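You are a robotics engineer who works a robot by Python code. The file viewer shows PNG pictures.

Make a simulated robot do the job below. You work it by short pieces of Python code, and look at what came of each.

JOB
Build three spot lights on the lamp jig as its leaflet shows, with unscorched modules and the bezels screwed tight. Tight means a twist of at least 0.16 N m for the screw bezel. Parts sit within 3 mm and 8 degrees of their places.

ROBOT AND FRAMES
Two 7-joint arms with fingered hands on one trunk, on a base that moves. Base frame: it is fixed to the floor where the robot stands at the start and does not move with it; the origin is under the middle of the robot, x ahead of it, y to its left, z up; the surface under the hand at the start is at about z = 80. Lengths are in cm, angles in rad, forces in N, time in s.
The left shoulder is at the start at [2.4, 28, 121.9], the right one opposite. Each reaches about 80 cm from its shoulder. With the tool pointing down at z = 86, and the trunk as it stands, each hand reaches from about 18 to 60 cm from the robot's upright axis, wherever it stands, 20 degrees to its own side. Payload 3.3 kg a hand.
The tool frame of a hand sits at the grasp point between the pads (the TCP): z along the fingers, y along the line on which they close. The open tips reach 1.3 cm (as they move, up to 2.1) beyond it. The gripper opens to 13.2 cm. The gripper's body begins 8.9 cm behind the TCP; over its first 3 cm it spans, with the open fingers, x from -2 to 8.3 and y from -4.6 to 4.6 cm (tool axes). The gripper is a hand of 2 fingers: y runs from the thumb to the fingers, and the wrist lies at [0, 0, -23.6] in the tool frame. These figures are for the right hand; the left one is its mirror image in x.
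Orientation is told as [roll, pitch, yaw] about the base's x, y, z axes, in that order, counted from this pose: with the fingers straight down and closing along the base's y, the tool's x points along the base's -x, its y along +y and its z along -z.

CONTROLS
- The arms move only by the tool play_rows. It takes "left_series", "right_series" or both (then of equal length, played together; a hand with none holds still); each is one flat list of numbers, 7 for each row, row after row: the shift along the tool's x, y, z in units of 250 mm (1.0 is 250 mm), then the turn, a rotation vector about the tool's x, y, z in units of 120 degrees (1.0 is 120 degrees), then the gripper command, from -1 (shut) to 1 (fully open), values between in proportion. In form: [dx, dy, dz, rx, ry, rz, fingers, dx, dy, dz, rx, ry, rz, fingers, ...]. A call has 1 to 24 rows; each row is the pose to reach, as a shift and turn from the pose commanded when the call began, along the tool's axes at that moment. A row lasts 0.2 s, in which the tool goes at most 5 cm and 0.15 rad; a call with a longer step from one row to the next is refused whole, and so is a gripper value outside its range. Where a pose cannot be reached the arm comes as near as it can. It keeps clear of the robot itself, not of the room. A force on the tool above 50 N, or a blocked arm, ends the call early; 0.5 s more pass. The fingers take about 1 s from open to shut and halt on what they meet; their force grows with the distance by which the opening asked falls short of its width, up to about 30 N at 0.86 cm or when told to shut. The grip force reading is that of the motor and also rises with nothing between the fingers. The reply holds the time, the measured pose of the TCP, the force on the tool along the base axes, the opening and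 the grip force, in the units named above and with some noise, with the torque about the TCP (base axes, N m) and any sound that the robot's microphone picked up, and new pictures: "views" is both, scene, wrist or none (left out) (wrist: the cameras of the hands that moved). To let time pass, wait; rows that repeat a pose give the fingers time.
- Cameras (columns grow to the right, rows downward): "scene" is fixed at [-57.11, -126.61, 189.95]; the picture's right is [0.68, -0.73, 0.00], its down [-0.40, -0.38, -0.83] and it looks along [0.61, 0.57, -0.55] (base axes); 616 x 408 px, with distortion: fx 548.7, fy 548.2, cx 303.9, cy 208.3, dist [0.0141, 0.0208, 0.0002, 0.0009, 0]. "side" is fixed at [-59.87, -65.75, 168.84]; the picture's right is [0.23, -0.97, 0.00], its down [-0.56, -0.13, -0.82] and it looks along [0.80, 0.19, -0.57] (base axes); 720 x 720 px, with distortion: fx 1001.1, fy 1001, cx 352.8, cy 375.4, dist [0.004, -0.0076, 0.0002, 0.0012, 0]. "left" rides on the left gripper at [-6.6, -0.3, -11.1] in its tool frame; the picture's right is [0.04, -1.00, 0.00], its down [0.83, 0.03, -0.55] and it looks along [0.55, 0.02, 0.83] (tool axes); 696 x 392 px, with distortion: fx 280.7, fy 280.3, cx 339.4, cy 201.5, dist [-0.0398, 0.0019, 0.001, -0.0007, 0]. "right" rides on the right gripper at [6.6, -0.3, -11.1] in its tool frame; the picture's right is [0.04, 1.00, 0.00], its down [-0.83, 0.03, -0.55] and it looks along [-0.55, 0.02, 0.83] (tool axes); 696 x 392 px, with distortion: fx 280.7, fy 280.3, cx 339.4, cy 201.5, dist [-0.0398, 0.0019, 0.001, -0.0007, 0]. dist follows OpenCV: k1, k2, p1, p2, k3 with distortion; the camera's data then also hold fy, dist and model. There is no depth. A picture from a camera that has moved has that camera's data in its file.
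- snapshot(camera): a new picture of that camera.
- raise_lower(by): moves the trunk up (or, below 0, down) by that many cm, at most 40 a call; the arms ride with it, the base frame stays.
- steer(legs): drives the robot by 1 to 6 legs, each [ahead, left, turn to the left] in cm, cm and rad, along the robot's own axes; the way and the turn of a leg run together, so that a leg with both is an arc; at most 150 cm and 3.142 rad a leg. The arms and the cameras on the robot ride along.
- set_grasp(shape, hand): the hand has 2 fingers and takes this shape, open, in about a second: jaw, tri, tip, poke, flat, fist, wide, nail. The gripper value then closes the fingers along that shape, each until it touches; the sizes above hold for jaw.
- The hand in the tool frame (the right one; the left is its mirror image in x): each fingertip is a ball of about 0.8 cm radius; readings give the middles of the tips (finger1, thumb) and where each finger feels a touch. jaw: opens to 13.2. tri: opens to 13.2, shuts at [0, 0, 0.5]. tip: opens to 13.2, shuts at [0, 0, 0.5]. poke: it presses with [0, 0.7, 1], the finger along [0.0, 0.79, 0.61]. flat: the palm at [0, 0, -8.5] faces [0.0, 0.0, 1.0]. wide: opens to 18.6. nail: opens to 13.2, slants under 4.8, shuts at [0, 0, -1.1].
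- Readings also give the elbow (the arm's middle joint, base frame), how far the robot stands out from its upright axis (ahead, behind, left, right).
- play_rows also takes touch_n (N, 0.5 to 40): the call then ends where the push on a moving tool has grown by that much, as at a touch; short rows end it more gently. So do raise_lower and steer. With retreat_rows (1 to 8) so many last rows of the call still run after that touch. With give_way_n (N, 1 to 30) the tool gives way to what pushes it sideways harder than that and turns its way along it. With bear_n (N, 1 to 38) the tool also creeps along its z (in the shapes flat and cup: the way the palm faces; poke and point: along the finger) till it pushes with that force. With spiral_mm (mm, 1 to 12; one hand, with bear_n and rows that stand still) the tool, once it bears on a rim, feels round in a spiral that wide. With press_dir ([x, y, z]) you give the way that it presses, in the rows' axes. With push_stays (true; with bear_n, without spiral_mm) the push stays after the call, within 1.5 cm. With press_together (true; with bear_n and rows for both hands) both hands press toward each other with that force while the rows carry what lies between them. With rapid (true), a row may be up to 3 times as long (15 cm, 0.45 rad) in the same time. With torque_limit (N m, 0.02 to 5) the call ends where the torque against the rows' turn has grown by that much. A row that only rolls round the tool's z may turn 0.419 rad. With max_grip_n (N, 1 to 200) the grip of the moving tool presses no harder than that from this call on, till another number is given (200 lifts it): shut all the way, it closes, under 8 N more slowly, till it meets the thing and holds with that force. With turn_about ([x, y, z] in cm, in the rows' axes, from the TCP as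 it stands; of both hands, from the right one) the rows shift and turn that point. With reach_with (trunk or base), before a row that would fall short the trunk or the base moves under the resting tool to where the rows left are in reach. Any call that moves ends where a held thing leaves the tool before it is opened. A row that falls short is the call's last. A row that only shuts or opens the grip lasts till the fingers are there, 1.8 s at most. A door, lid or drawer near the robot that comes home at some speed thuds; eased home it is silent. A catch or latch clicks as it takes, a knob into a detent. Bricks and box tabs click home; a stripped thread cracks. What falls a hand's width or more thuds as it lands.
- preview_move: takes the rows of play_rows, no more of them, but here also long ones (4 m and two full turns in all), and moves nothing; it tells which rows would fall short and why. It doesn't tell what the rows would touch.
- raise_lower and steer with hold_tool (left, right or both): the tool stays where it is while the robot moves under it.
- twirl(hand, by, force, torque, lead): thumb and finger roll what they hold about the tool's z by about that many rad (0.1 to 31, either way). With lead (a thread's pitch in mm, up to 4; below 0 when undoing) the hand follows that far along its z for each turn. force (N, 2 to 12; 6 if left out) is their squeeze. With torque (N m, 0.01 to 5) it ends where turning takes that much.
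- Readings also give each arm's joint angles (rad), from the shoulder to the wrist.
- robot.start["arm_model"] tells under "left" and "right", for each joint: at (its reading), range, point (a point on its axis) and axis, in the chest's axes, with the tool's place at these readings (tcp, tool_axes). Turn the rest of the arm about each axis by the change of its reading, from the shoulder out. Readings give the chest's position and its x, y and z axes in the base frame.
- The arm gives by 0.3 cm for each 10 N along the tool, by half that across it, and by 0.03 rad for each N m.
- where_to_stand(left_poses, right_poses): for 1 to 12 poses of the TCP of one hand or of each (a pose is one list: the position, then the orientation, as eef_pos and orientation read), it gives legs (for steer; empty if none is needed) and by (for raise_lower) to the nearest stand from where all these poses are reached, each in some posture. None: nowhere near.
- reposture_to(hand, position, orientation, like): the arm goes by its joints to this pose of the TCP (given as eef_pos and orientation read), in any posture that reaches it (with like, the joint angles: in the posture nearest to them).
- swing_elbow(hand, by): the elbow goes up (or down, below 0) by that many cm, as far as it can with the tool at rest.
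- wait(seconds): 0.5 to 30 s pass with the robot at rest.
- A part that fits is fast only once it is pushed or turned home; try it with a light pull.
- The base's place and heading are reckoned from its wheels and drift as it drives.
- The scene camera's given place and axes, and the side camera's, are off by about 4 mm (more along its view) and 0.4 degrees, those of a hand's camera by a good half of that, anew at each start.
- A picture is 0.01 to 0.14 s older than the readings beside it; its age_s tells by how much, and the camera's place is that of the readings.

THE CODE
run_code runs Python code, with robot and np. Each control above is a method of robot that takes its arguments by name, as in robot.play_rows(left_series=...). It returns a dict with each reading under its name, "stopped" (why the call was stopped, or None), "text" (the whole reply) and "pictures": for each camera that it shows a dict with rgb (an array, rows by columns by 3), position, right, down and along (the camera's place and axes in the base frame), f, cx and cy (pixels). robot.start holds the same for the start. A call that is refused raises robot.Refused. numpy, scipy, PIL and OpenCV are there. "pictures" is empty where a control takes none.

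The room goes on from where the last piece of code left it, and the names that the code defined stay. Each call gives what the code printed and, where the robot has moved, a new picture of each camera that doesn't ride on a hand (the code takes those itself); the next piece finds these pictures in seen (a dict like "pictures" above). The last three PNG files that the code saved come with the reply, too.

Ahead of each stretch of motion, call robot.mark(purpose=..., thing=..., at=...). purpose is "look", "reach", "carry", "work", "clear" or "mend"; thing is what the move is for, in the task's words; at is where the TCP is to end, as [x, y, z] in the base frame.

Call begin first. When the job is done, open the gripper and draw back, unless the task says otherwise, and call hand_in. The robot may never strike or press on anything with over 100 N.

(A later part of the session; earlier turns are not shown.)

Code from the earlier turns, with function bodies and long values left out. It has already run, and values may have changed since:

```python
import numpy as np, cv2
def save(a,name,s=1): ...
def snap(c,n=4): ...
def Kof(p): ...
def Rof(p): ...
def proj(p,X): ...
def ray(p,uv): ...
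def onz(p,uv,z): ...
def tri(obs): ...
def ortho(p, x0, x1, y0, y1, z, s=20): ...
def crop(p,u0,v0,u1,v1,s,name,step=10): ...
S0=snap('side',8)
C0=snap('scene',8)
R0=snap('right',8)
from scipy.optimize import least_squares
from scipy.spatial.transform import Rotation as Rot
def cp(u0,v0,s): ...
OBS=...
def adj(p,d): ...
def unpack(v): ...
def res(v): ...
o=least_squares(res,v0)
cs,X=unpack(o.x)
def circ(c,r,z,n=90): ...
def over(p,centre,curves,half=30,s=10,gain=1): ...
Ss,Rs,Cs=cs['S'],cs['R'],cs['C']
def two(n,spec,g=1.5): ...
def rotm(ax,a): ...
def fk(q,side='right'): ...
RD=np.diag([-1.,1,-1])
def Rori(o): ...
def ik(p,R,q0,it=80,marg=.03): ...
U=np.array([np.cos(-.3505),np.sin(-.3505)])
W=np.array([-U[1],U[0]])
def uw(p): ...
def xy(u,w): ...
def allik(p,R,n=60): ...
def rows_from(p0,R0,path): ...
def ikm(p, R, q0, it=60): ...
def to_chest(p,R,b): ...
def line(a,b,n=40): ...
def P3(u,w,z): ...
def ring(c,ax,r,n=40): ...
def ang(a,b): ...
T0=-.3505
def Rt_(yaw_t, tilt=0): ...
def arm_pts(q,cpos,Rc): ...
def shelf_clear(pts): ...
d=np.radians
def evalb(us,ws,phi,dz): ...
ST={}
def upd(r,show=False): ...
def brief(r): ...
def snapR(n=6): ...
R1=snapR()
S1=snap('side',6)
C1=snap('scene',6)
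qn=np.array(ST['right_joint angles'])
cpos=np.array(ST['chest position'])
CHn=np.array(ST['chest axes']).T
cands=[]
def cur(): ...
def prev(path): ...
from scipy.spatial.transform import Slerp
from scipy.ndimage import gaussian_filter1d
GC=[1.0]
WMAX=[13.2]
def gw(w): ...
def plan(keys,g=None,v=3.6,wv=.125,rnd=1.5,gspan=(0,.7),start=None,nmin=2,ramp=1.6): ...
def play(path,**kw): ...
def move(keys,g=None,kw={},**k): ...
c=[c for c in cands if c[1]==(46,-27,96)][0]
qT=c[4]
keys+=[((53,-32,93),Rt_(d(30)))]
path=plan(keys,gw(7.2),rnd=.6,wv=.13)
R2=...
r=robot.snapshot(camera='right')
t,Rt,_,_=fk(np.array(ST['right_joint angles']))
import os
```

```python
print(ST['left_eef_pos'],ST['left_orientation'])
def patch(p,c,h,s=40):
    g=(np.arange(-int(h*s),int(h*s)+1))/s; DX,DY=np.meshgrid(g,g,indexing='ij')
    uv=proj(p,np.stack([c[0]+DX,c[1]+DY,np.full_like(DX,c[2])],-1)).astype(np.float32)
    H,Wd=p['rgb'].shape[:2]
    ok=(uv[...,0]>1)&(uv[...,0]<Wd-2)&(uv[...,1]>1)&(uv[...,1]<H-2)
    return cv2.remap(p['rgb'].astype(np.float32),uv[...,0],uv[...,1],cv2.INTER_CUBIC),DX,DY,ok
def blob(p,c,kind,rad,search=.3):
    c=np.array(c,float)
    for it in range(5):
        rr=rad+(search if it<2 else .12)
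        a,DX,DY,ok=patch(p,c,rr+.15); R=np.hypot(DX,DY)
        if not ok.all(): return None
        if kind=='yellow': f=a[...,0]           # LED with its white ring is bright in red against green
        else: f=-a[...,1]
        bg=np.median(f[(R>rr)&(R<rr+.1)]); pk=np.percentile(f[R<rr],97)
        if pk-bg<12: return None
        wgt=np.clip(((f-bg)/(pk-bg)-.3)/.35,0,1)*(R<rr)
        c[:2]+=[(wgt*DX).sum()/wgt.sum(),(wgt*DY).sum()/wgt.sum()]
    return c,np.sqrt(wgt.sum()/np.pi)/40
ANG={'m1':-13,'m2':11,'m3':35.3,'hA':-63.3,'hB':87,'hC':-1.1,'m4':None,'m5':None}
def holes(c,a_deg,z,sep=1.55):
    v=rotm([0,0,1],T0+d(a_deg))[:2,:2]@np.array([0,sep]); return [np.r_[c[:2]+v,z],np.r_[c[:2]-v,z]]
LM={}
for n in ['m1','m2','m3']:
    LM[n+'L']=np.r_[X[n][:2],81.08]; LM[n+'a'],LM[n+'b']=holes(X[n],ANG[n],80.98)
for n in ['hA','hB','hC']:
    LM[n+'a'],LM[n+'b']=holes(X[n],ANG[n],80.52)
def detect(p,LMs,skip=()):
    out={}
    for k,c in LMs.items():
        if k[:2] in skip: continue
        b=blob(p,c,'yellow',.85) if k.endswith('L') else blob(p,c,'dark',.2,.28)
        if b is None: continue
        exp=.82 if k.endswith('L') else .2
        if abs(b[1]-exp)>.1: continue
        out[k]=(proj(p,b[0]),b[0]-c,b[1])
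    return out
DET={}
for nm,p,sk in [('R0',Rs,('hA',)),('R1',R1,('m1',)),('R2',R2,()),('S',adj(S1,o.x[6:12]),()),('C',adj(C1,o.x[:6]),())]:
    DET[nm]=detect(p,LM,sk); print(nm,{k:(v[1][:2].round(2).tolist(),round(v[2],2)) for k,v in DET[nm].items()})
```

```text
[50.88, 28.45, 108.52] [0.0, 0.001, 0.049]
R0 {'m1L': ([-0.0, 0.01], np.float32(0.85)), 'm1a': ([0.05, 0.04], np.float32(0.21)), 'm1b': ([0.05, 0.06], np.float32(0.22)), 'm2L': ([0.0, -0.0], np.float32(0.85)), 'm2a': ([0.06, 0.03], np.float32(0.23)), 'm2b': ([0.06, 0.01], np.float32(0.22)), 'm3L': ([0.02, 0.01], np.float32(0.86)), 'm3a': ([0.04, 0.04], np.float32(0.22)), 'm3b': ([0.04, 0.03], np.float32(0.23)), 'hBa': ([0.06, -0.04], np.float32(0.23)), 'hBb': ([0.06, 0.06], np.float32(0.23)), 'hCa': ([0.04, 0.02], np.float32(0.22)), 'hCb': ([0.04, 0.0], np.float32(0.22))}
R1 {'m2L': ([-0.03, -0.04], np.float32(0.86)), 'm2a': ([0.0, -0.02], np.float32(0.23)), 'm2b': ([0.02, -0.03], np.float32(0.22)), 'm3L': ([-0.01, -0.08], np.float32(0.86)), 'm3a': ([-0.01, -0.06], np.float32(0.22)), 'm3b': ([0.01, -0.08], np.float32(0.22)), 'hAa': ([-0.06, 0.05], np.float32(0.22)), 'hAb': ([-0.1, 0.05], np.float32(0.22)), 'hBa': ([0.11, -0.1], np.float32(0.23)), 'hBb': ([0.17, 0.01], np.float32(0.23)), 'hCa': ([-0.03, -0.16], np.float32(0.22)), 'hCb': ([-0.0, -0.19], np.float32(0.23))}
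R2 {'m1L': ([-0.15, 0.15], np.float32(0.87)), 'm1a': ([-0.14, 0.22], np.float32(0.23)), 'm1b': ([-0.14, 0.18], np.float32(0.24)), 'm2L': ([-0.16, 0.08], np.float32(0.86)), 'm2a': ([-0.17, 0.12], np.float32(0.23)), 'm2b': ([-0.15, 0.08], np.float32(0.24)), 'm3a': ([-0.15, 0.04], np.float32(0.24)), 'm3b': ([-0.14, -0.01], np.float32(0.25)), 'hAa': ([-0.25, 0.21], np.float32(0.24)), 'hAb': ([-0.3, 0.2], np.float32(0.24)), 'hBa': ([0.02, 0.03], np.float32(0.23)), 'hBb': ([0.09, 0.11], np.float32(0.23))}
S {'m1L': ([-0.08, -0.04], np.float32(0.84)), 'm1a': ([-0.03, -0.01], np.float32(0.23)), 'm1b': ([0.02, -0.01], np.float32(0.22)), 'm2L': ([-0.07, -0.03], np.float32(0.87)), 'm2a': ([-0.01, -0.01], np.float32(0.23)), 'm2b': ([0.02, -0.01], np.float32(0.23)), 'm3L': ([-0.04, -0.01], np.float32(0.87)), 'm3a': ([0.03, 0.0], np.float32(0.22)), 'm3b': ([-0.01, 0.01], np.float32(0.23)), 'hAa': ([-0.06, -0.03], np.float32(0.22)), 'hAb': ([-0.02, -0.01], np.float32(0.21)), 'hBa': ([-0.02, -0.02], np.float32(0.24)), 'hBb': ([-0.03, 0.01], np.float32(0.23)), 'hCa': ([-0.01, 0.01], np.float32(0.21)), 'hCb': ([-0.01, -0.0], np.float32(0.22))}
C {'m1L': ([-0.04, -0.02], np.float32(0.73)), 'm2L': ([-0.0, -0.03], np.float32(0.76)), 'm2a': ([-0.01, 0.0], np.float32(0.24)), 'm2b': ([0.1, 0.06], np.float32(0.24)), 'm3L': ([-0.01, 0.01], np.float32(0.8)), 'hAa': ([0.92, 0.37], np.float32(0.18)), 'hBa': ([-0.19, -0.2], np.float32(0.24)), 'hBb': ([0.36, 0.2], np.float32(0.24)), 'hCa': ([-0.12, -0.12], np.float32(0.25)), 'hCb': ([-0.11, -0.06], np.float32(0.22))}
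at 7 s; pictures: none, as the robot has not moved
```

```python
PICS={'R0':R0,'R1':R1,'R2':R2}
DET['C']={k:v for k,v in DET['C'].items() if k.endswith('L')}
OB={nm:{k:v[0] for k,v in DET[nm].items()} for nm in DET}
MAN=[n for n in OBS if n[0] in 'bjrsl' or n in('m4','m5')]
for n in MAN:
    for k,uv in OBS[n].items(): OB[{'R':'R0'}.get(k,k)][n]=np.array(uv)
PART={n:np.r_[X[n][:2],ANG[n]] for n in ['m1','m2','m3','hA','hB','hC']}
GL=np.array([81.08,80.98,80.52,1.55])
def lms(PART,GL):
    L={}
    for n,v in PART.items():
        if n[0]=='m': L[n+'L']=np.r_[v[:2],GL[0]]
        L[n+'a'],L[n+'b']=holes(v,v[2],GL[1] if n[0]=='m' else GL[2],GL[3])
    return L
HE=np.zeros(6); FIX={'S':o.x[6:12].copy(),'C':o.x[:6].copy()}; PN={}
def BA(verbose=True):
    global HE,GL,PART,X,LM,Ss,Cs
    pk=list(PICS); pn=list(PART); g2=sorted(set(n[0] for n in MAN))
    def un(v):
        he=v[:6]; fx={'S':v[6:12],'C':v[12:18]}; gl=v[18:22]; i=22
        pr={n:v[i+3*j:i+3*j+3] for j,n in enumerate(pn)}; i+=3*len(pn)
        pz={k:v[i+6*j:i+6*j+6] for j,k in enumerate(pk)}; i+=6*len(pk)
        z=dict(zip(g2,v[i:i+len(g2)])); i+=len(g2)
        mx={n:np.r_[v[i+2*j:i+2*j+2],z[n[0]]] for j,n in enumerate(MAN)}
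        return he,fx,gl,pr,pz,mx
    def camof(k,he,fx,pz): return adj({'S':S0,'C':C0}[k],fx[k]) if k in fx else adj(adj(PICS[k],pz[k]),he)
    def rs_(v):
        he,fx,gl,pr,pz,mx=un(v); L=lms(pr,gl); L.update(mx); r=[]
        for k in OB:
            ks=list(OB[k])
            if not ks: continue
            e=proj(camof(k,he,fx,pz),np.array([L[n] for n in ks]))-np.array([OB[k][n] for n in ks])
            r+=list((e/np.array([.5 if n in mx else .2 for n in ks])[:,None]).ravel())
        s=np.array([.25,.25,.4,.004,.004,.004])
        r+=list(he/(s*.55))+list(fx['S']/s)+list(fx['C']/s)
        for k in pk: r+=list(pz[k]/(np.array([.3,.3,.3,.003,.003,.003]) if k=='R0' else np.array([.04,.04,.04,.0015,.0015,.0015])))
        return np.array(r)
    v0=np.r_[HE,FIX['S'],FIX['C'],GL,np.ravel([PART[n] for n in pn]),np.ravel([PN.get(k,np.zeros(6)) for k in pk]),[[X[n][2] for n in MAN if n[0]==g][0] for g in g2],np.ravel([X[n][:2] for n in MAN])]
    oo=least_squares(rs_,v0,loss='soft_l1',f_scale=2,x_scale='jac')
    HE,fx,GL,PART,pz,mx=un(oo.x); FIX.update(fx); PN.update(pz); X.update(mx); LM=lms(PART,GL)
    Ss=adj(S0,FIX['S']); Cs=adj(C0,FIX['C'])
    sd=np.sqrt(np.diag(np.linalg.pinv(oo.jac.T@oo.jac)))
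    if verbose:
        print('cost',round(oo.cost,1),len(oo.fun),'HE',HE.round(4),'sd',sd[:6].round(4),'GL',GL.round(3),sd[18:22].round(3))
        for k in pk: print(' ',k,PN[k].round(4))
        print({n:np.r_[uw(v),v[2]].round(2).tolist() for n,v in PART.items()}); print({n:np.r_[uw(X[n]),X[n][2]].round(2).tolist() for n in MAN})
BA()
def HC(p): return adj(p,HE)
R2c=adj(adj(R2,PN['R2']),HE)
c=X['s2']; pins=holes(c,35.4,c[2])
save(over(R2c,c,[circ(c,2.4,c[2]),circ(c,2.6,c[2]-3.7)]+[line(pp,pp+[0,0,1],5) for pp in pins],45,10,1.5),'a.png')
```

```text
cost 12.2 242 HE [-0.0164 -0.0471  0.0142  0.0008  0.0004  0.0004] sd [0.125  0.1279 0.2017 0.0018 0.0016 0.0016] GL [81.324 81.282 80.795  1.547] [0.207 0.207 0.209 0.005]
  R0 [-0.0768 -0.0221 -0.1506  0.0025  0.0003  0.0017]
  R1 [ 0.0299 -0.0006  0.0036 -0.0002 -0.001   0.0003]
  R2 [-0.0299 -0.0029 -0.0006 -0.0001  0.0011 -0.0005]
{'m1': [54.21, 2.4, -12.72], 'm2': [53.25, -5.0, 11.42], 'm3': [53.89, -12.64, 35.25], 'hA': [45.42, 3.29, -63.34], 'hB': [68.48, -5.12, 88.7], 'hC': [54.08, -29.45, -0.63]}
{'m4': [78.93, -43.11, 81.4], 'm5': [85.94, -43.05, 81.4], 'b1': [53.95, -21.9, 84.03], 'b2': [69.05, -26.63, 84.03], 'b3': [69.07, -34.1, 84.03], 'l1': [61.53, -26.94, 81.39], 'l2': [61.41, -34.13, 81.39], 'l3': [61.45, -41.62, 81.39], 'jNR': [40.46, -30.13, 80.92], 'jFR': [48.42, -30.09, 80.92], 'jNL': [40.42, -4.25, 80.92], 'jFL': [48.3, -4.2, 80.92], 'r1': [61.21, 2.27, 81.97], 'r2': [61.23, -4.66, 81.97], 'r3': [61.31, -12.71, 81.97], 's1': [69.0, 2.34, 83.8], 's2': [69.04, -12.6, 83.8], 's3': [72.42, -43.83, 83.8]}
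at 7 s; pictures: a.png
```

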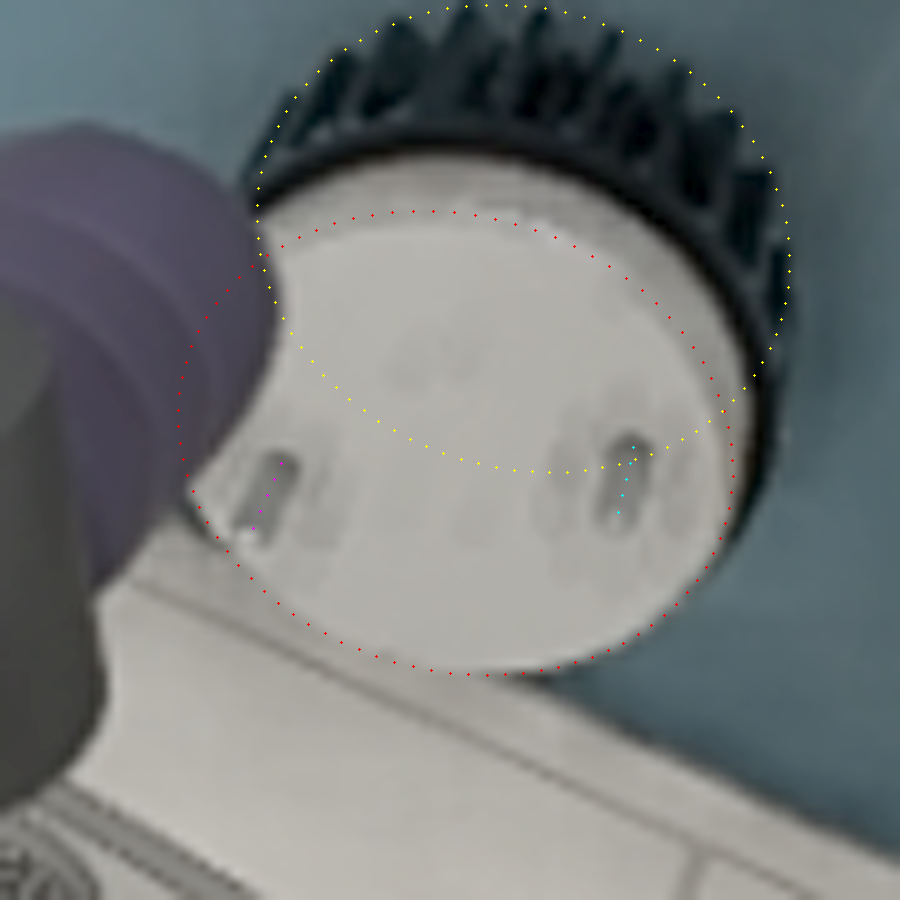

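```python
c=X['s2']; Rg=Rt_(d(35.4))
robot.mark(purpose='reach',thing='heat sink',at=[float(c[0]),float(c[1]),82.6])
path=plan([((c[0],c[1],88.5),Rg),((c[0],c[1],82.6),Rg)],v=2.8,rnd=1.2)
t=prev(path); print(t)
if t.startswith('every'):
    r=play(path); R3=snapR(); save(R3['rgb'],'a.png',2)
    pins=holes(c,35.4,c[2])
    save(over(HC(R3),c,[circ(c,2.4,c[2]),circ(c,2.6,c[2]-3.8)]+[line(pp,pp+[0,0,1.1],5) for pp in pins],110,5,1.5),'b.png')
```

```text
every row is in reach
right fingertips at the last pose, as now bent (base frame): [[59.2, -31.5, 82.0], [61.5, -40.1, 82.0]]
  >> ["right joints allow a turn about the tool's z of: [2.967, -3.491]"]
t 9.8 stop None p [60.19, -35.8, 82.52] o [0.002, -0.001, 0.271] F [-0.8, 0.8, -0.5] T [-0.01, -0.01, 0.01] w 7.28 gf 0.1 
  q [1.571, 0.314, -2.299, 0.646, -1.054, 0.552, 0.267] tips [[-0.01, 4.36, 0.48], [-0.04, -4.5, 0.47]]
at 10 s; pictures: scene, side, a.png, b.png
```

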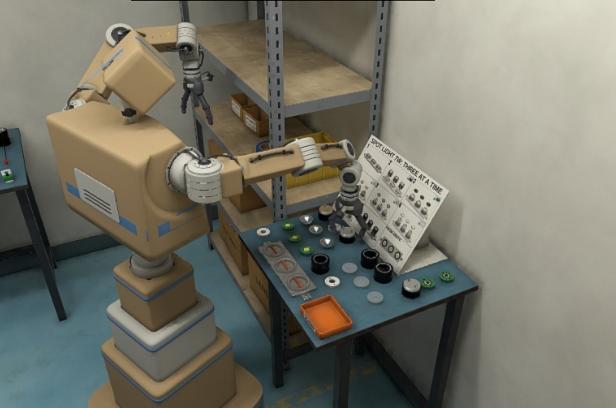

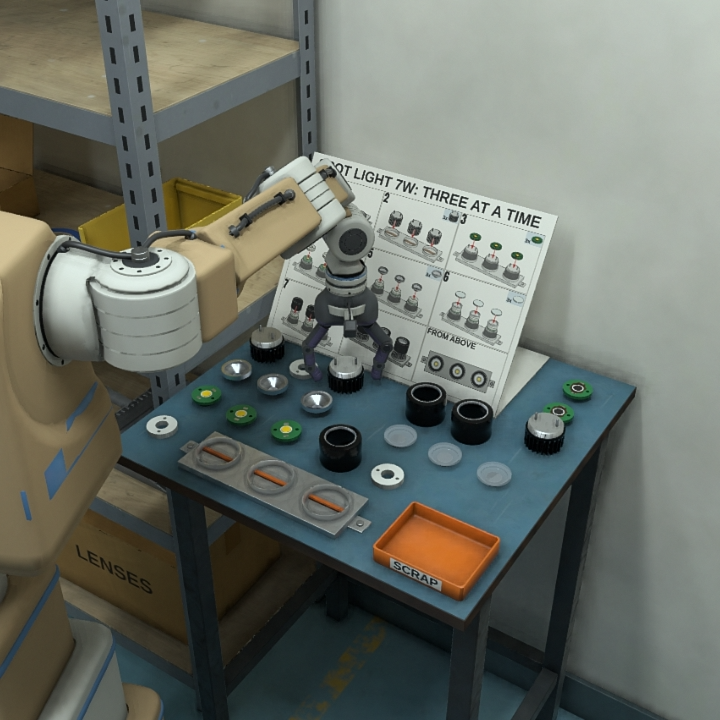

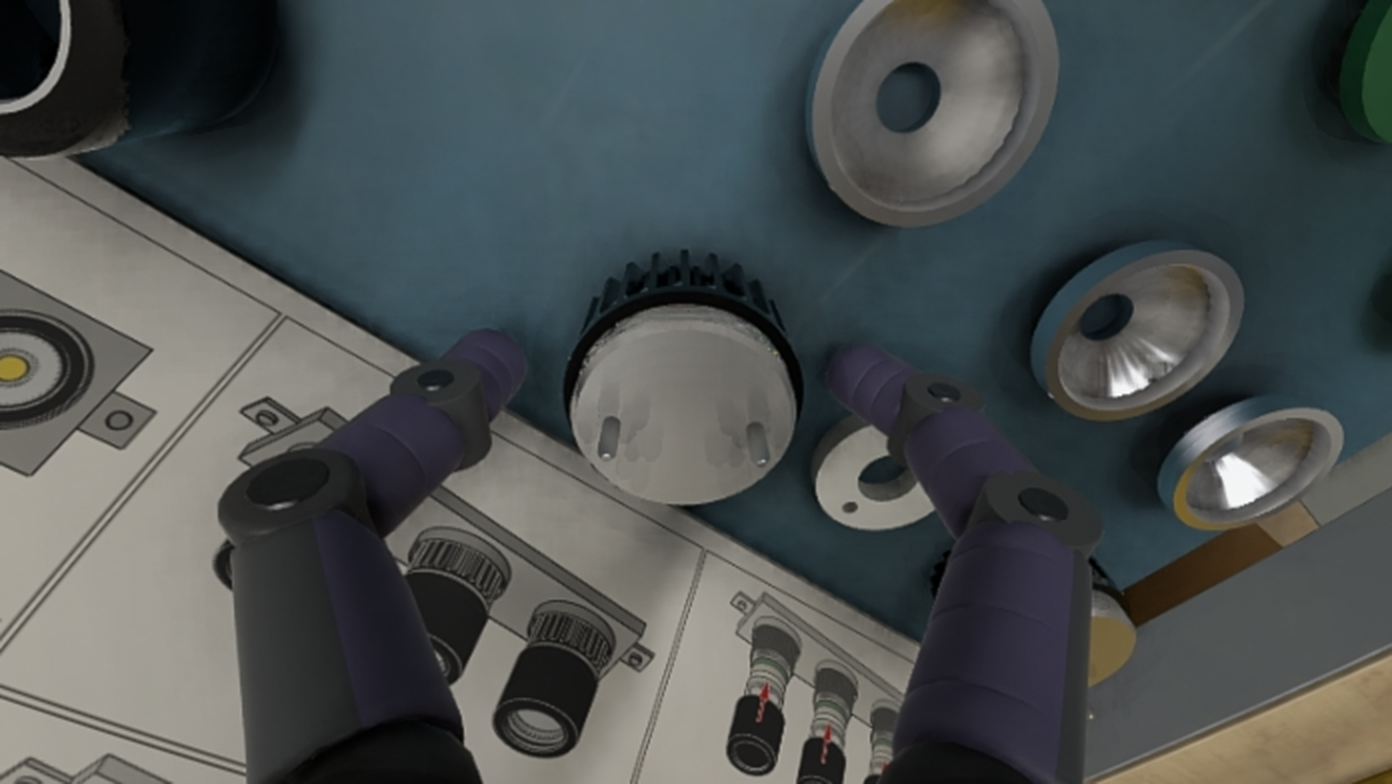

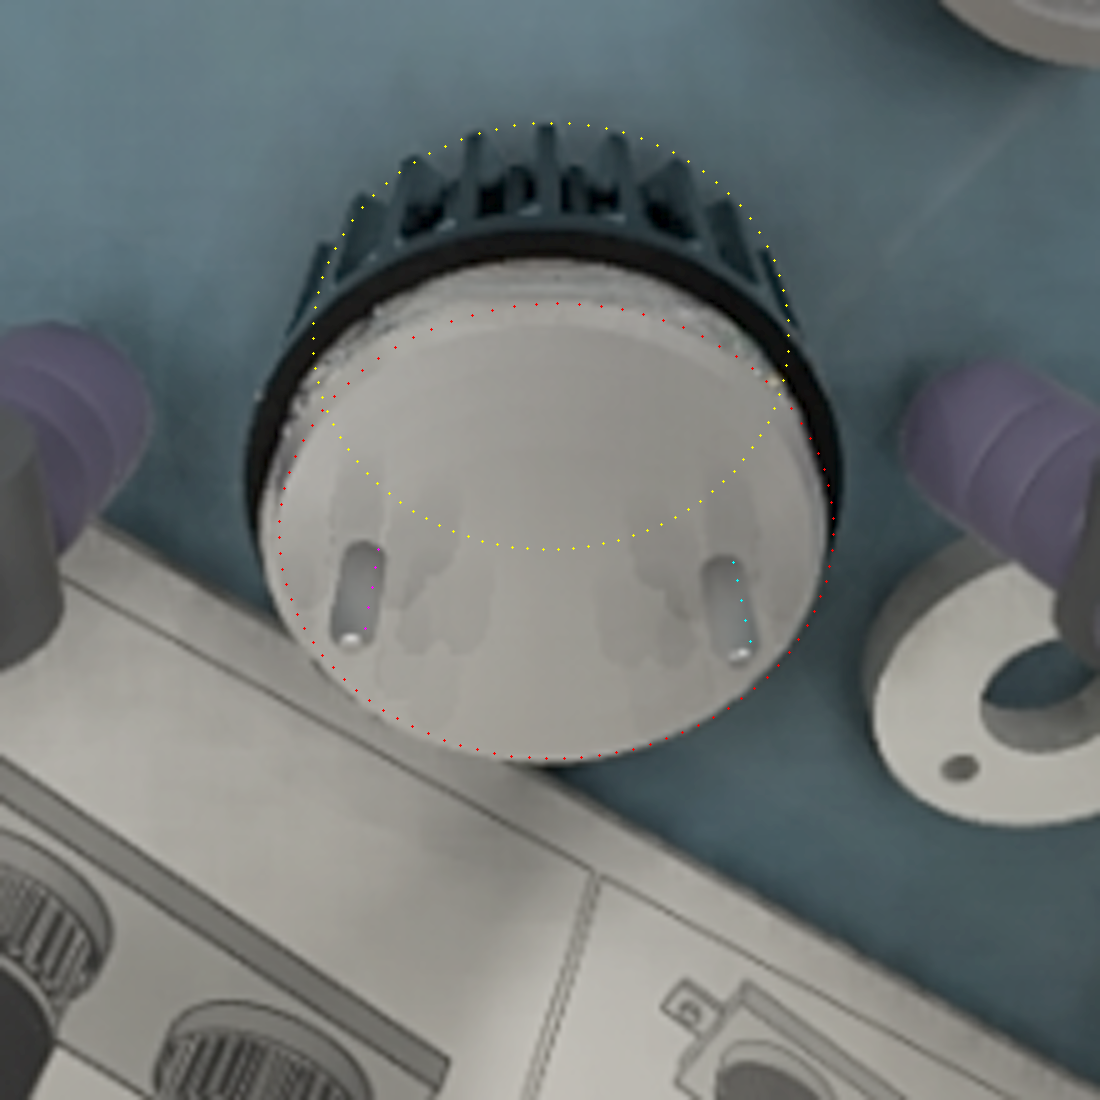

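```python
CAMP=np.array([6.6,-.3,-11.1]); 
CAMR=Rot.from_matrix(np.array([[0.0400,0.9992,0.0],[-0.8320,0.0333,-0.5540],[-0.5535,0.0222,0.8325]])).as_matrix()
def tcp_of(p):
    Rt=Rof(p).T@CAMR; return p['position']-Rt@CAMP,Rt
def eul(R): return Rot.from_matrix(R@RD).as_euler('xyz')
for p in (R2,R3): a,b=tcp_of(p); print(a.round(2),eul(b).round(4))
def fitcirc(p,c,r,arcs=((0,360),),sign=0,ch=None,win=.3,free_r=False,ret=False):
    # edge fit of a level circle; arcs in degrees from the direction away from the camera
    c=np.array(c,float); img=p['rgb'].astype(np.float32); img=img.mean(2) if ch is None else img@np.array(ch,np.float32)
    v=c[:2]-p['position'][:2]; a0=np.arctan2(v[1],v[0])
    th=np.concatenate([np.arange(a,b,3.) for a,b in arcs]); th=a0+np.radians(th); n=np.c_[np.cos(th),np.sin(th)]
    for it,wn in enumerate((win,win*.6,.12)):
        s=np.arange(-wn,wn+.001,.01)
        Pp=np.concatenate([c[:2]+n[:,None,:]*(r+s)[None,:,None],np.full((len(th),len(s),1),c[2])],-1)
        uv=proj(p,Pp).astype(np.float32); pr=cv2.remap(img,uv[...,0],uv[...,1],cv2.INTER_CUBIC)
        g=gaussian_filter1d(pr,3,axis=1,order=1,mode='nearest'); g=abs(g) if sign==0 else g*sign
        k=g.argmax(1); e=s[k]; w=np.clip(g.max(1)/np.median(g.max(1)),0,1)*((k>0)&(k<len(s)-1))
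        A=np.c_[n,np.ones(len(n))] if free_r else n
        ww=w.copy()
        for _ in range(12):
            x=np.linalg.lstsq(A*ww[:,None],e*ww,rcond=None)[0]; rr=e-A@x; ww=w/np.sqrt(1+(rr/.03)**2)
        c[:2]+=x[:2]
        if free_r: r+=x[2]
    return c,r,float(np.median(abs(rr)))
p=HC(R3)
print('top far',fitcirc(p,X['s2'],2.35,((-70,70),),free_r=True))
print('thread foot',fitcirc(p,np.r_[X['s2'][:2],83.0],2.42,((100,260),),sign=-1,free_r=True))
u0,v0=[int(v-110) for v in proj(p,X['s2'])]; z=cp(u0,v0,5)
print(ang(onz(p,z(362,556),83.8),onz(p,z(722,571),83.8)),uw(X['s2']))
cs2=(onz(p,z(362,556),83.8)+onz(p,z(722,571),83.8))/2
tp,tR=tcp_of(R3); dl=cs2-tp; dl[2]=0; print(cs2,dl)
CMD=[np.array([60.35,-35.77,82.41]),Rg.copy()]
def cur(): return CMD[0].copy(),CMD[1].copy()
def play(path,quiet=False,**kw):
    for i in range(0,len(path),24):
        p0,R0_=cur(); part=path[i:i+24]
        r=upd(robot.play_rows(right_series=rows_from(p0,R0_,part),**kw)); GC[0]=part[-1][2]
        CMD[0],CMD[1]=np.array(part[-1][0],float),np.array(part[-1][1])
        extra=[l for l in r['text'].split('\n') if not l.startswith(('left_','right_eef','right_ori','right_force','right_torque','right_grip_w','right_grasp','right_shape','right_joint','right joints','right_elbow','right_fingertips','trunk','robot x','stands','chest','clock'))]
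        if extra: print('  >>',extra)
        if r['stopped'] or 'bear_n' in kw or 'give_way_n' in kw:
            CMD[0]=np.array(r['right_eef_pos'],float)
            if r['stopped']: CMD[1]=Rori(r['right_orientation']); break
    brief(r); print('  off',(np.array(r['right_eef_pos'])-CMD[0]).round(2),(np.array(r['right_orientation'])-eul(CMD[1])).round(3)); return r
pg=CMD[0]+dl
r=play([(pg,Rg,gw(6.8)),(pg,Rg,gw(6.2)),(pg,Rg,-1)],max_grip_n=14)
R4=snapR(); a,b=tcp_of(R4); print(a.round(2),eul(b).round(4)); save(R4['rgb'],'a.png',2)
```

```text
[ 52.98 -31.77  93.19] [-0.0015 -0.0027  0.1744]
[ 60.11 -35.8   82.67] [0.0031 0.004  0.2732]
top far (array([ 60.59960106, -35.58850324,  83.79727501]), np.float64(2.3793264292281875), 0.009769735944029589)
thread foot (array([ 60.59903118, -35.61939652,  83.        ]), np.float64(2.4639917880454543), 0.008429742809321163)
(35.0, 3.15, array([ 69.18, -12.63])) [ 69.03680094 -12.59575071]
[ 60.63139008 -35.61828053  83.8       ] [0.51915551 0.18147326 0.        ]
  >> ['right_mean force: [0.13, -0.11, -0.1]', 'right_touch: [[0.13, 2.65, 0.48], [0.12, -2.66, 0.45]]']
t 11.8 stop None p [60.81, -35.6, 82.39] o [0.002, 0.001, 0.273] F [-0.4, 0.2, -0.4] T [-0.02, -0.01, 0.0] w 4.98 gf 14.6 
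  q [1.55, 0.262, -2.36, 0.553, -1.035, 0.63, 0.264] tips [[-0.02, 3.24, 0.53], [-0.06, -3.28, 0.34]]
  off [-0.06 -0.01 -0.02] [0.002 0.001 0.006]
[ 60.72 -35.5   82.54] [0.0015 0.0042 0.2733]
at 12 s; pictures: scene, side, a.png
```

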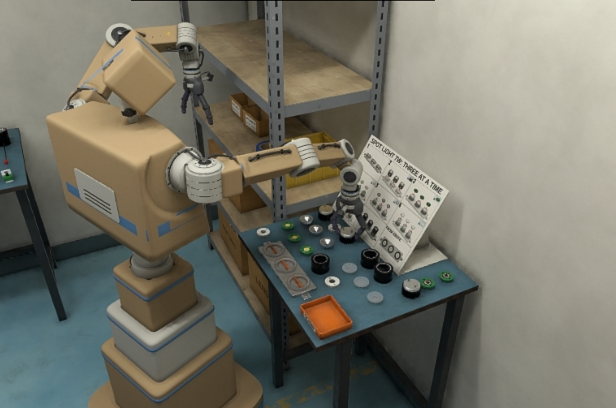

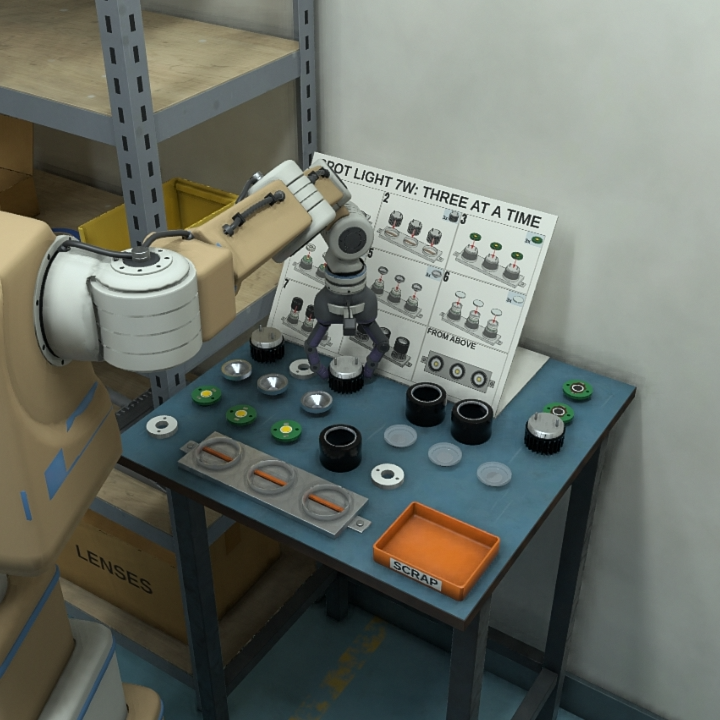

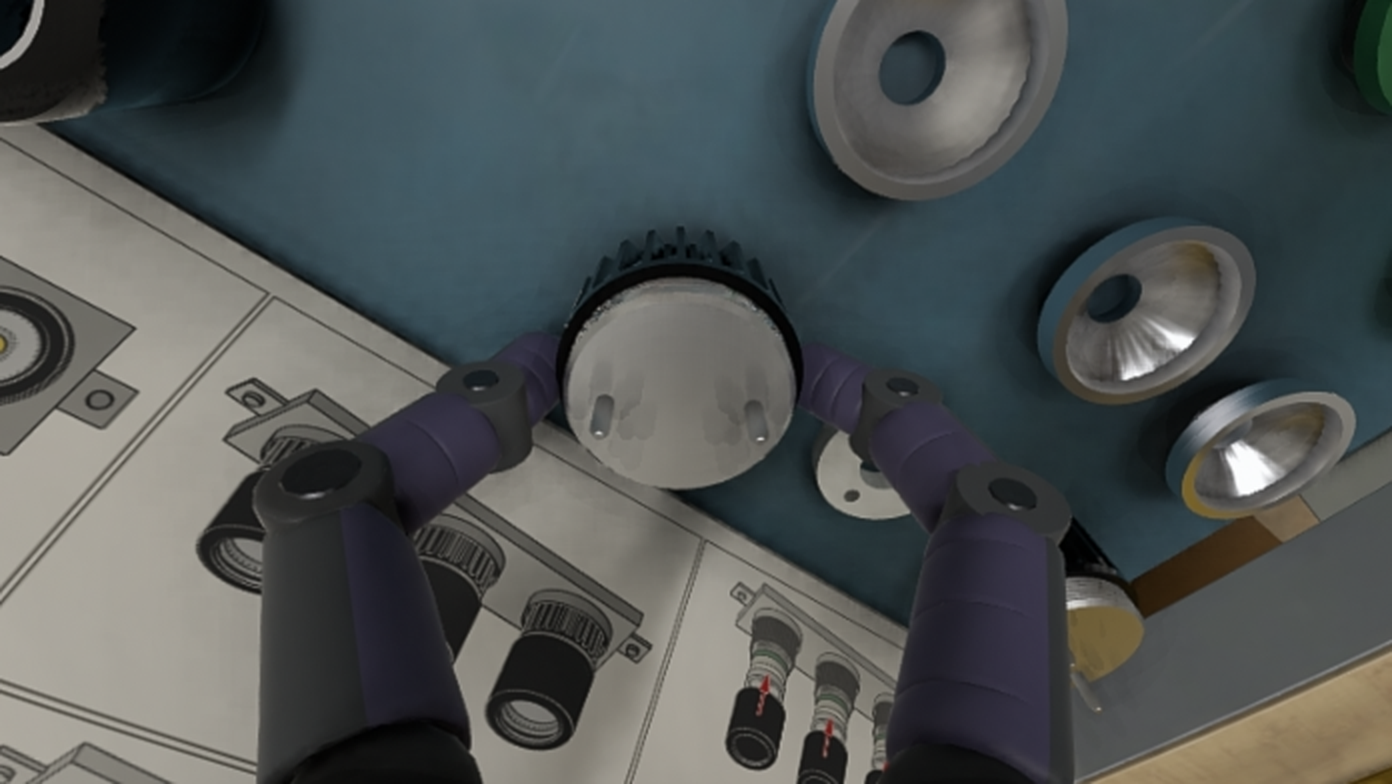

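```python
NEST=[xy(44.4,w) for w in (-8.17,-17.17,-26.17)]
n=NEST[2]; R_=Rt_(0)
robot.mark(purpose='carry',thing='heat sink',at=[float(n[0]),float(n[1]),83.4])
p0=CMD[0]
path=plan([((p0[0]-.3,p0[1],89),Rg),((n[0]+1,n[1],89),R_),((n[0]+.1,n[1],85.3),R_)],rnd=1.3)
t=prev(path); print(t,len(path))
if t.startswith('every'):
    r=play(path); R5=snapR(); a,b=tcp_of(R5); print(a.round(2),eul(b).round(4)); save(R5['rgb'],'a.png',2)
```

```text
every row is in reach
right fingertips at the last pose, as now bent (base frame): [[33.9, -36.8, 85.0], [31.7, -43.0, 85.1]] 12
  >> ['right_touch: [[0.06, 2.72, 0.56], [0.16, -2.75, 0.5]]']
t 15.4 stop None p [32.83, -39.77, 85.51] o [-0.003, 0.002, -0.351] F [-0.3, -0.8, -0.3] T [0.0, -0.03, -0.04] w 4.94 gf 14.4 
  q [1.81, 1.264, -2.133, 2.325, -1.265, -0.192, 1.41] tips [[-0.02, 3.24, 0.53], [-0.06, -3.28, 0.34]]
  off [0.02 0.05 0.21] [-0.003  0.002 -0.001]
[ 32.95 -39.61  85.39] [-0.0018  0.0036 -0.3487]
at 15 s; pictures: scene, side, a.png
```

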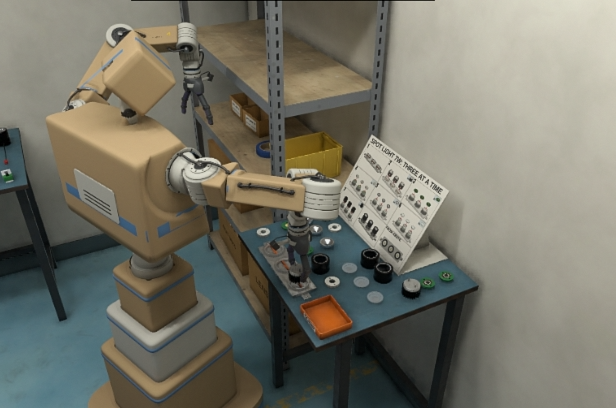

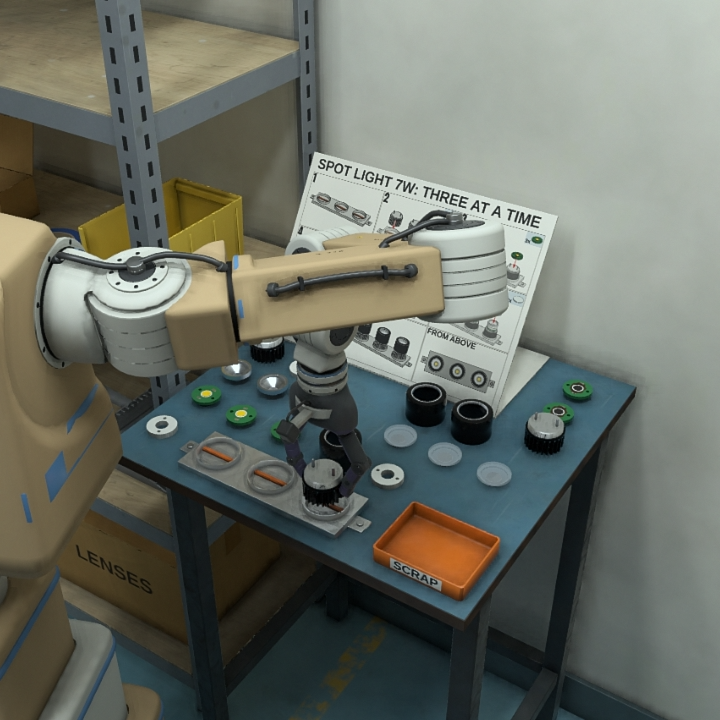

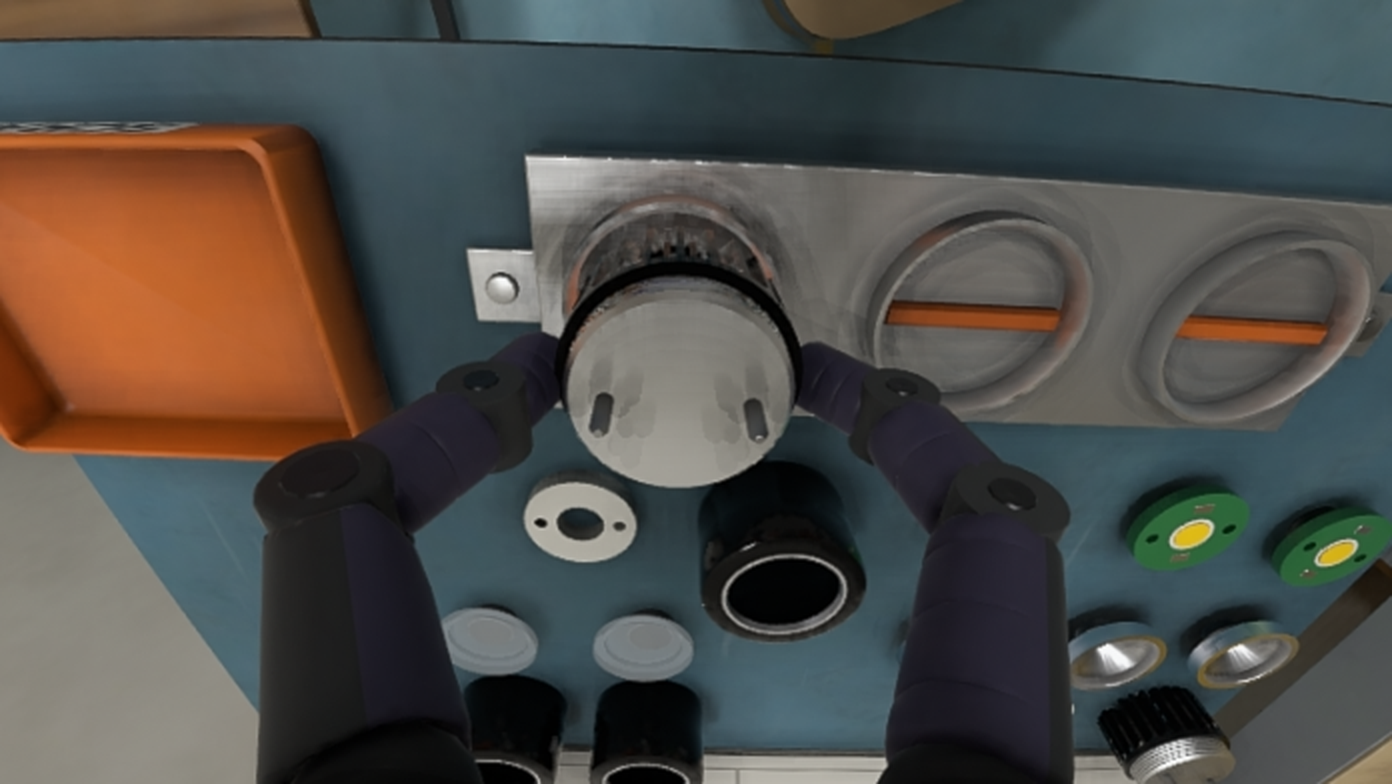

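```python
import inspect
def addpic(nm,p,skip=(),only=None):
    PICS[nm]=p; L={k:v for k,v in LM.items() if k[:2] in LEFT and (only is None or k[:2] in only)}
    DET[nm]=detect(HC(p),L,skip); OB[nm]={k:v[0] for k,v in DET[nm].items()}
    print(nm,{k:v[1][:2].round(2).tolist() for k,v in DET[nm].items()})
LEFT=['m1','m2','m3','hA','hB','hC']
addpic('R5',R5,only=('m2','m3','hC'))
p=HC(R5)
def edge_off(p,Pts,nv,win=.35,sign=0,ch=None):
    img=p['rgb'].astype(np.float32); img=img.mean(2) if ch is None else img@np.array(ch,np.float32)
    s=np.arange(-win,win+.001,.01); Pp=Pts[:,None,:]+np.array(nv)[None,None,:]*s[None,:,None]
    uv=proj(p,Pp).astype(np.float32); pr=cv2.remap(img,uv[...,0],uv[...,1],cv2.INTER_CUBIC)
    g=gaussian_filter1d(pr,3,axis=1,order=1,mode='nearest'); g=abs(g) if sign==0 else g*sign
    return s[g.argmax(1)]
U3=np.r_[U,0]; W3=np.r_[W,0]
for zj in (80.9,81.0):
    ws=np.arange(-29.5,-6,2.); print(zj,'near',(40.4+edge_off(p,np.array([P3(40.4,w,zj) for w in ws]),U3,sign=1,ch=(1,0,-.5))).round(2))
    ws=np.array([-22,-21.5,-14,-13,-12,-11,-10,-8,-6.]); print('far',(48.4+edge_off(p,np.array([P3(48.4,w,zj) for w in ws]),U3,sign=-1,ch=(1,0,-.5))).round(2))
    print('right',(-30.15+edge_off(p,np.array([P3(u,-30.15,zj) for u in (40.8,41.3,42,42.6)]),W3,sign=1,ch=(1,0,-.5))).round(2))
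tp,tR=tcp_of(R5); ztop=tp[2]+(83.8-82.5)
print('tcp',uw(tp),tp[2])
c1_,r1_,_=fitcirc(p,np.r_[tp[:2],ztop],2.38,((-70,70),),free_r=True); c2_,r2_,_=fitcirc(p,np.r_[tp[:2],ztop-.8],2.46,((100,260),),sign=-1,free_r=True)
print(uw(c1_),r1_,uw(c2_),r2_)
cv=[circ(c1_,2.38,ztop),circ(c1_,2.6,ztop-3.8),circ(NEST[2],2.8,81.7),circ(NEST[2],3.05,81.7)]+[line(pp,pp+[0,0,1.1],5) for pp in holes(c1_,0,ztop)]
save(over(p,c1_-[0,0,1.5],cv,100,6,1.3),'a.png')
save(over(p,np.r_[NEST[1],81.5],[circ(NEST[1],2.8,81.7),circ(NEST[1],3.05,81.7),circ(NEST[1],3.05,80.95)],80,7,1.),'b.png')
```

```text
R5 {'m2L': [0.0, -0.17], 'm2a': [0.01, -0.17], 'm2b': [0.01, -0.16], 'hCa': [0.07, -0.04], 'hCb': [0.07, -0.01]}
80.9 near [40.7  40.66 40.65 40.62 40.61 40.62 40.6  40.58 40.58 40.58 40.56 40.55]
far [48.57 48.55 48.52 48.5  48.5  48.49 48.49 48.48 48.46]
right [-30.13 -30.14 -30.14 -30.16]
81.0 near [40.68 40.64 40.63 40.6  40.6  40.61 40.58 40.56 40.56 40.56 40.54 40.53]
far [48.5  48.48 48.45 48.45 48.44 48.42 48.41 48.4  48.4 ]
right [-30.11 -30.12 -30.11 -30.14]
tcp [ 44.54783689 -25.88601165] 85.38587986856352
[ 44.41041728 -25.95929641] 2.3438633965708617 [ 44.36929452 -25.96320991] 2.440759665496308
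at 15 s; pictures: a.png, b.png
```

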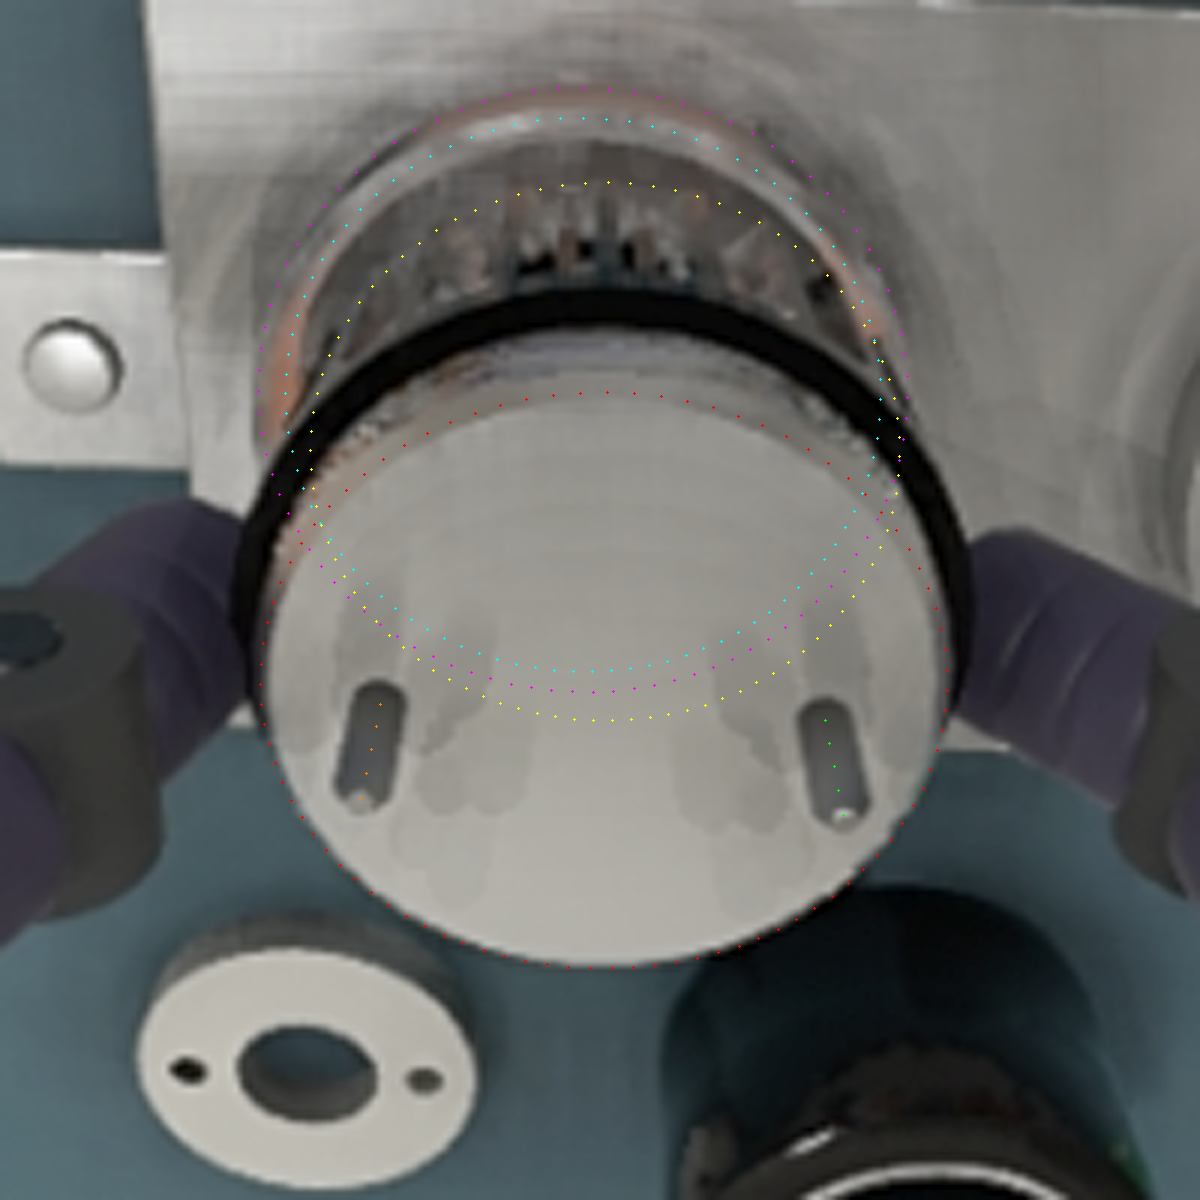

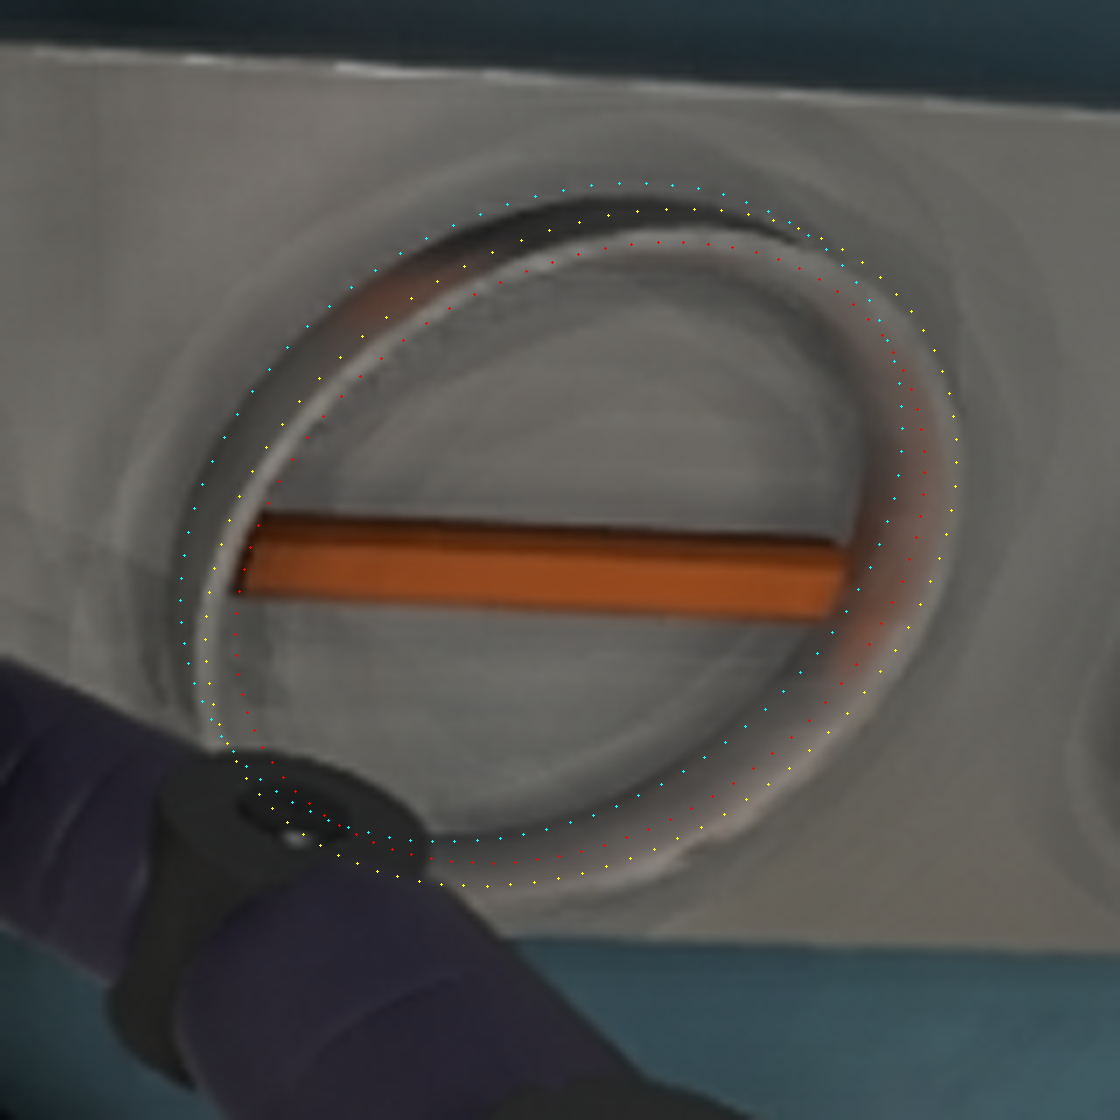

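```python
def lower(dxy,dyaw,dz_fast,dz_slow,touch=5,step=.15,g=None,**kw):
    p0,R0_=cur(); R1_=rotm([0,0,1],dyaw)@R0_; g=GC[0] if g is None else g
    dxy=np.r_[dxy[:2],0]; path=[]
    nf=max(2,int(np.ceil(dz_fast/.45)))
    for i in range(1,nf+1):
        f=min(1,i/max(1,nf-1)); path.append((p0+dxy*f-[0,0,dz_fast*i/nf],rotm([0,0,1],dyaw*f)@R0_,g))
    ns=int(np.ceil(dz_slow/step))
    for i in range(1,ns+1): path.append((p0+dxy-[0,0,dz_fast+dz_slow*i/ns],R1_,g))
    return play(path,touch_n=touch,**kw)
r=lower(xy(.25,-.2),d(.4),1.0,1.6,touch=5)
R6=snapR(); a,b=tcp_of(R6); print(a.round(2),eul(b).round(4)); save(R6['rgb'],'a.png',2)
```

```text
>> ['right_touch: [[0.14, 2.82, 0.52], [0.12, -2.71, 0.34]]', "stopped in row 14 (right hand): the force on the tool changed by as much as was asked; the commanded pose now lies on the row's line, as far along as the tool got"]
t 18.6 stop stopped in row 14 (right hand): the force on the tool changed by as much as was asked; the commanded pose now lies on the row's line, as far along as the tool got p [33.04, -40.08, 83.4] o [-0.001, 0.002, -0.34] F [-0.7, 1.4, 1.1] T [0.04, 0.01, -0.02] w 4.92 gf 14.0 
  q [1.738, 1.26, -2.147, 2.267, -1.199, -0.239, 1.337] tips [[0.04, 3.32, 0.51], [0.01, -3.19, 0.39]]
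  off [0. 0. 0.] [ 0. -0.  0.]
[ 32.97 -40.01  83.51] [ 3.000e-04  4.300e-03 -3.391e-01]
at 19 s; pictures: scene, side, a.png
```

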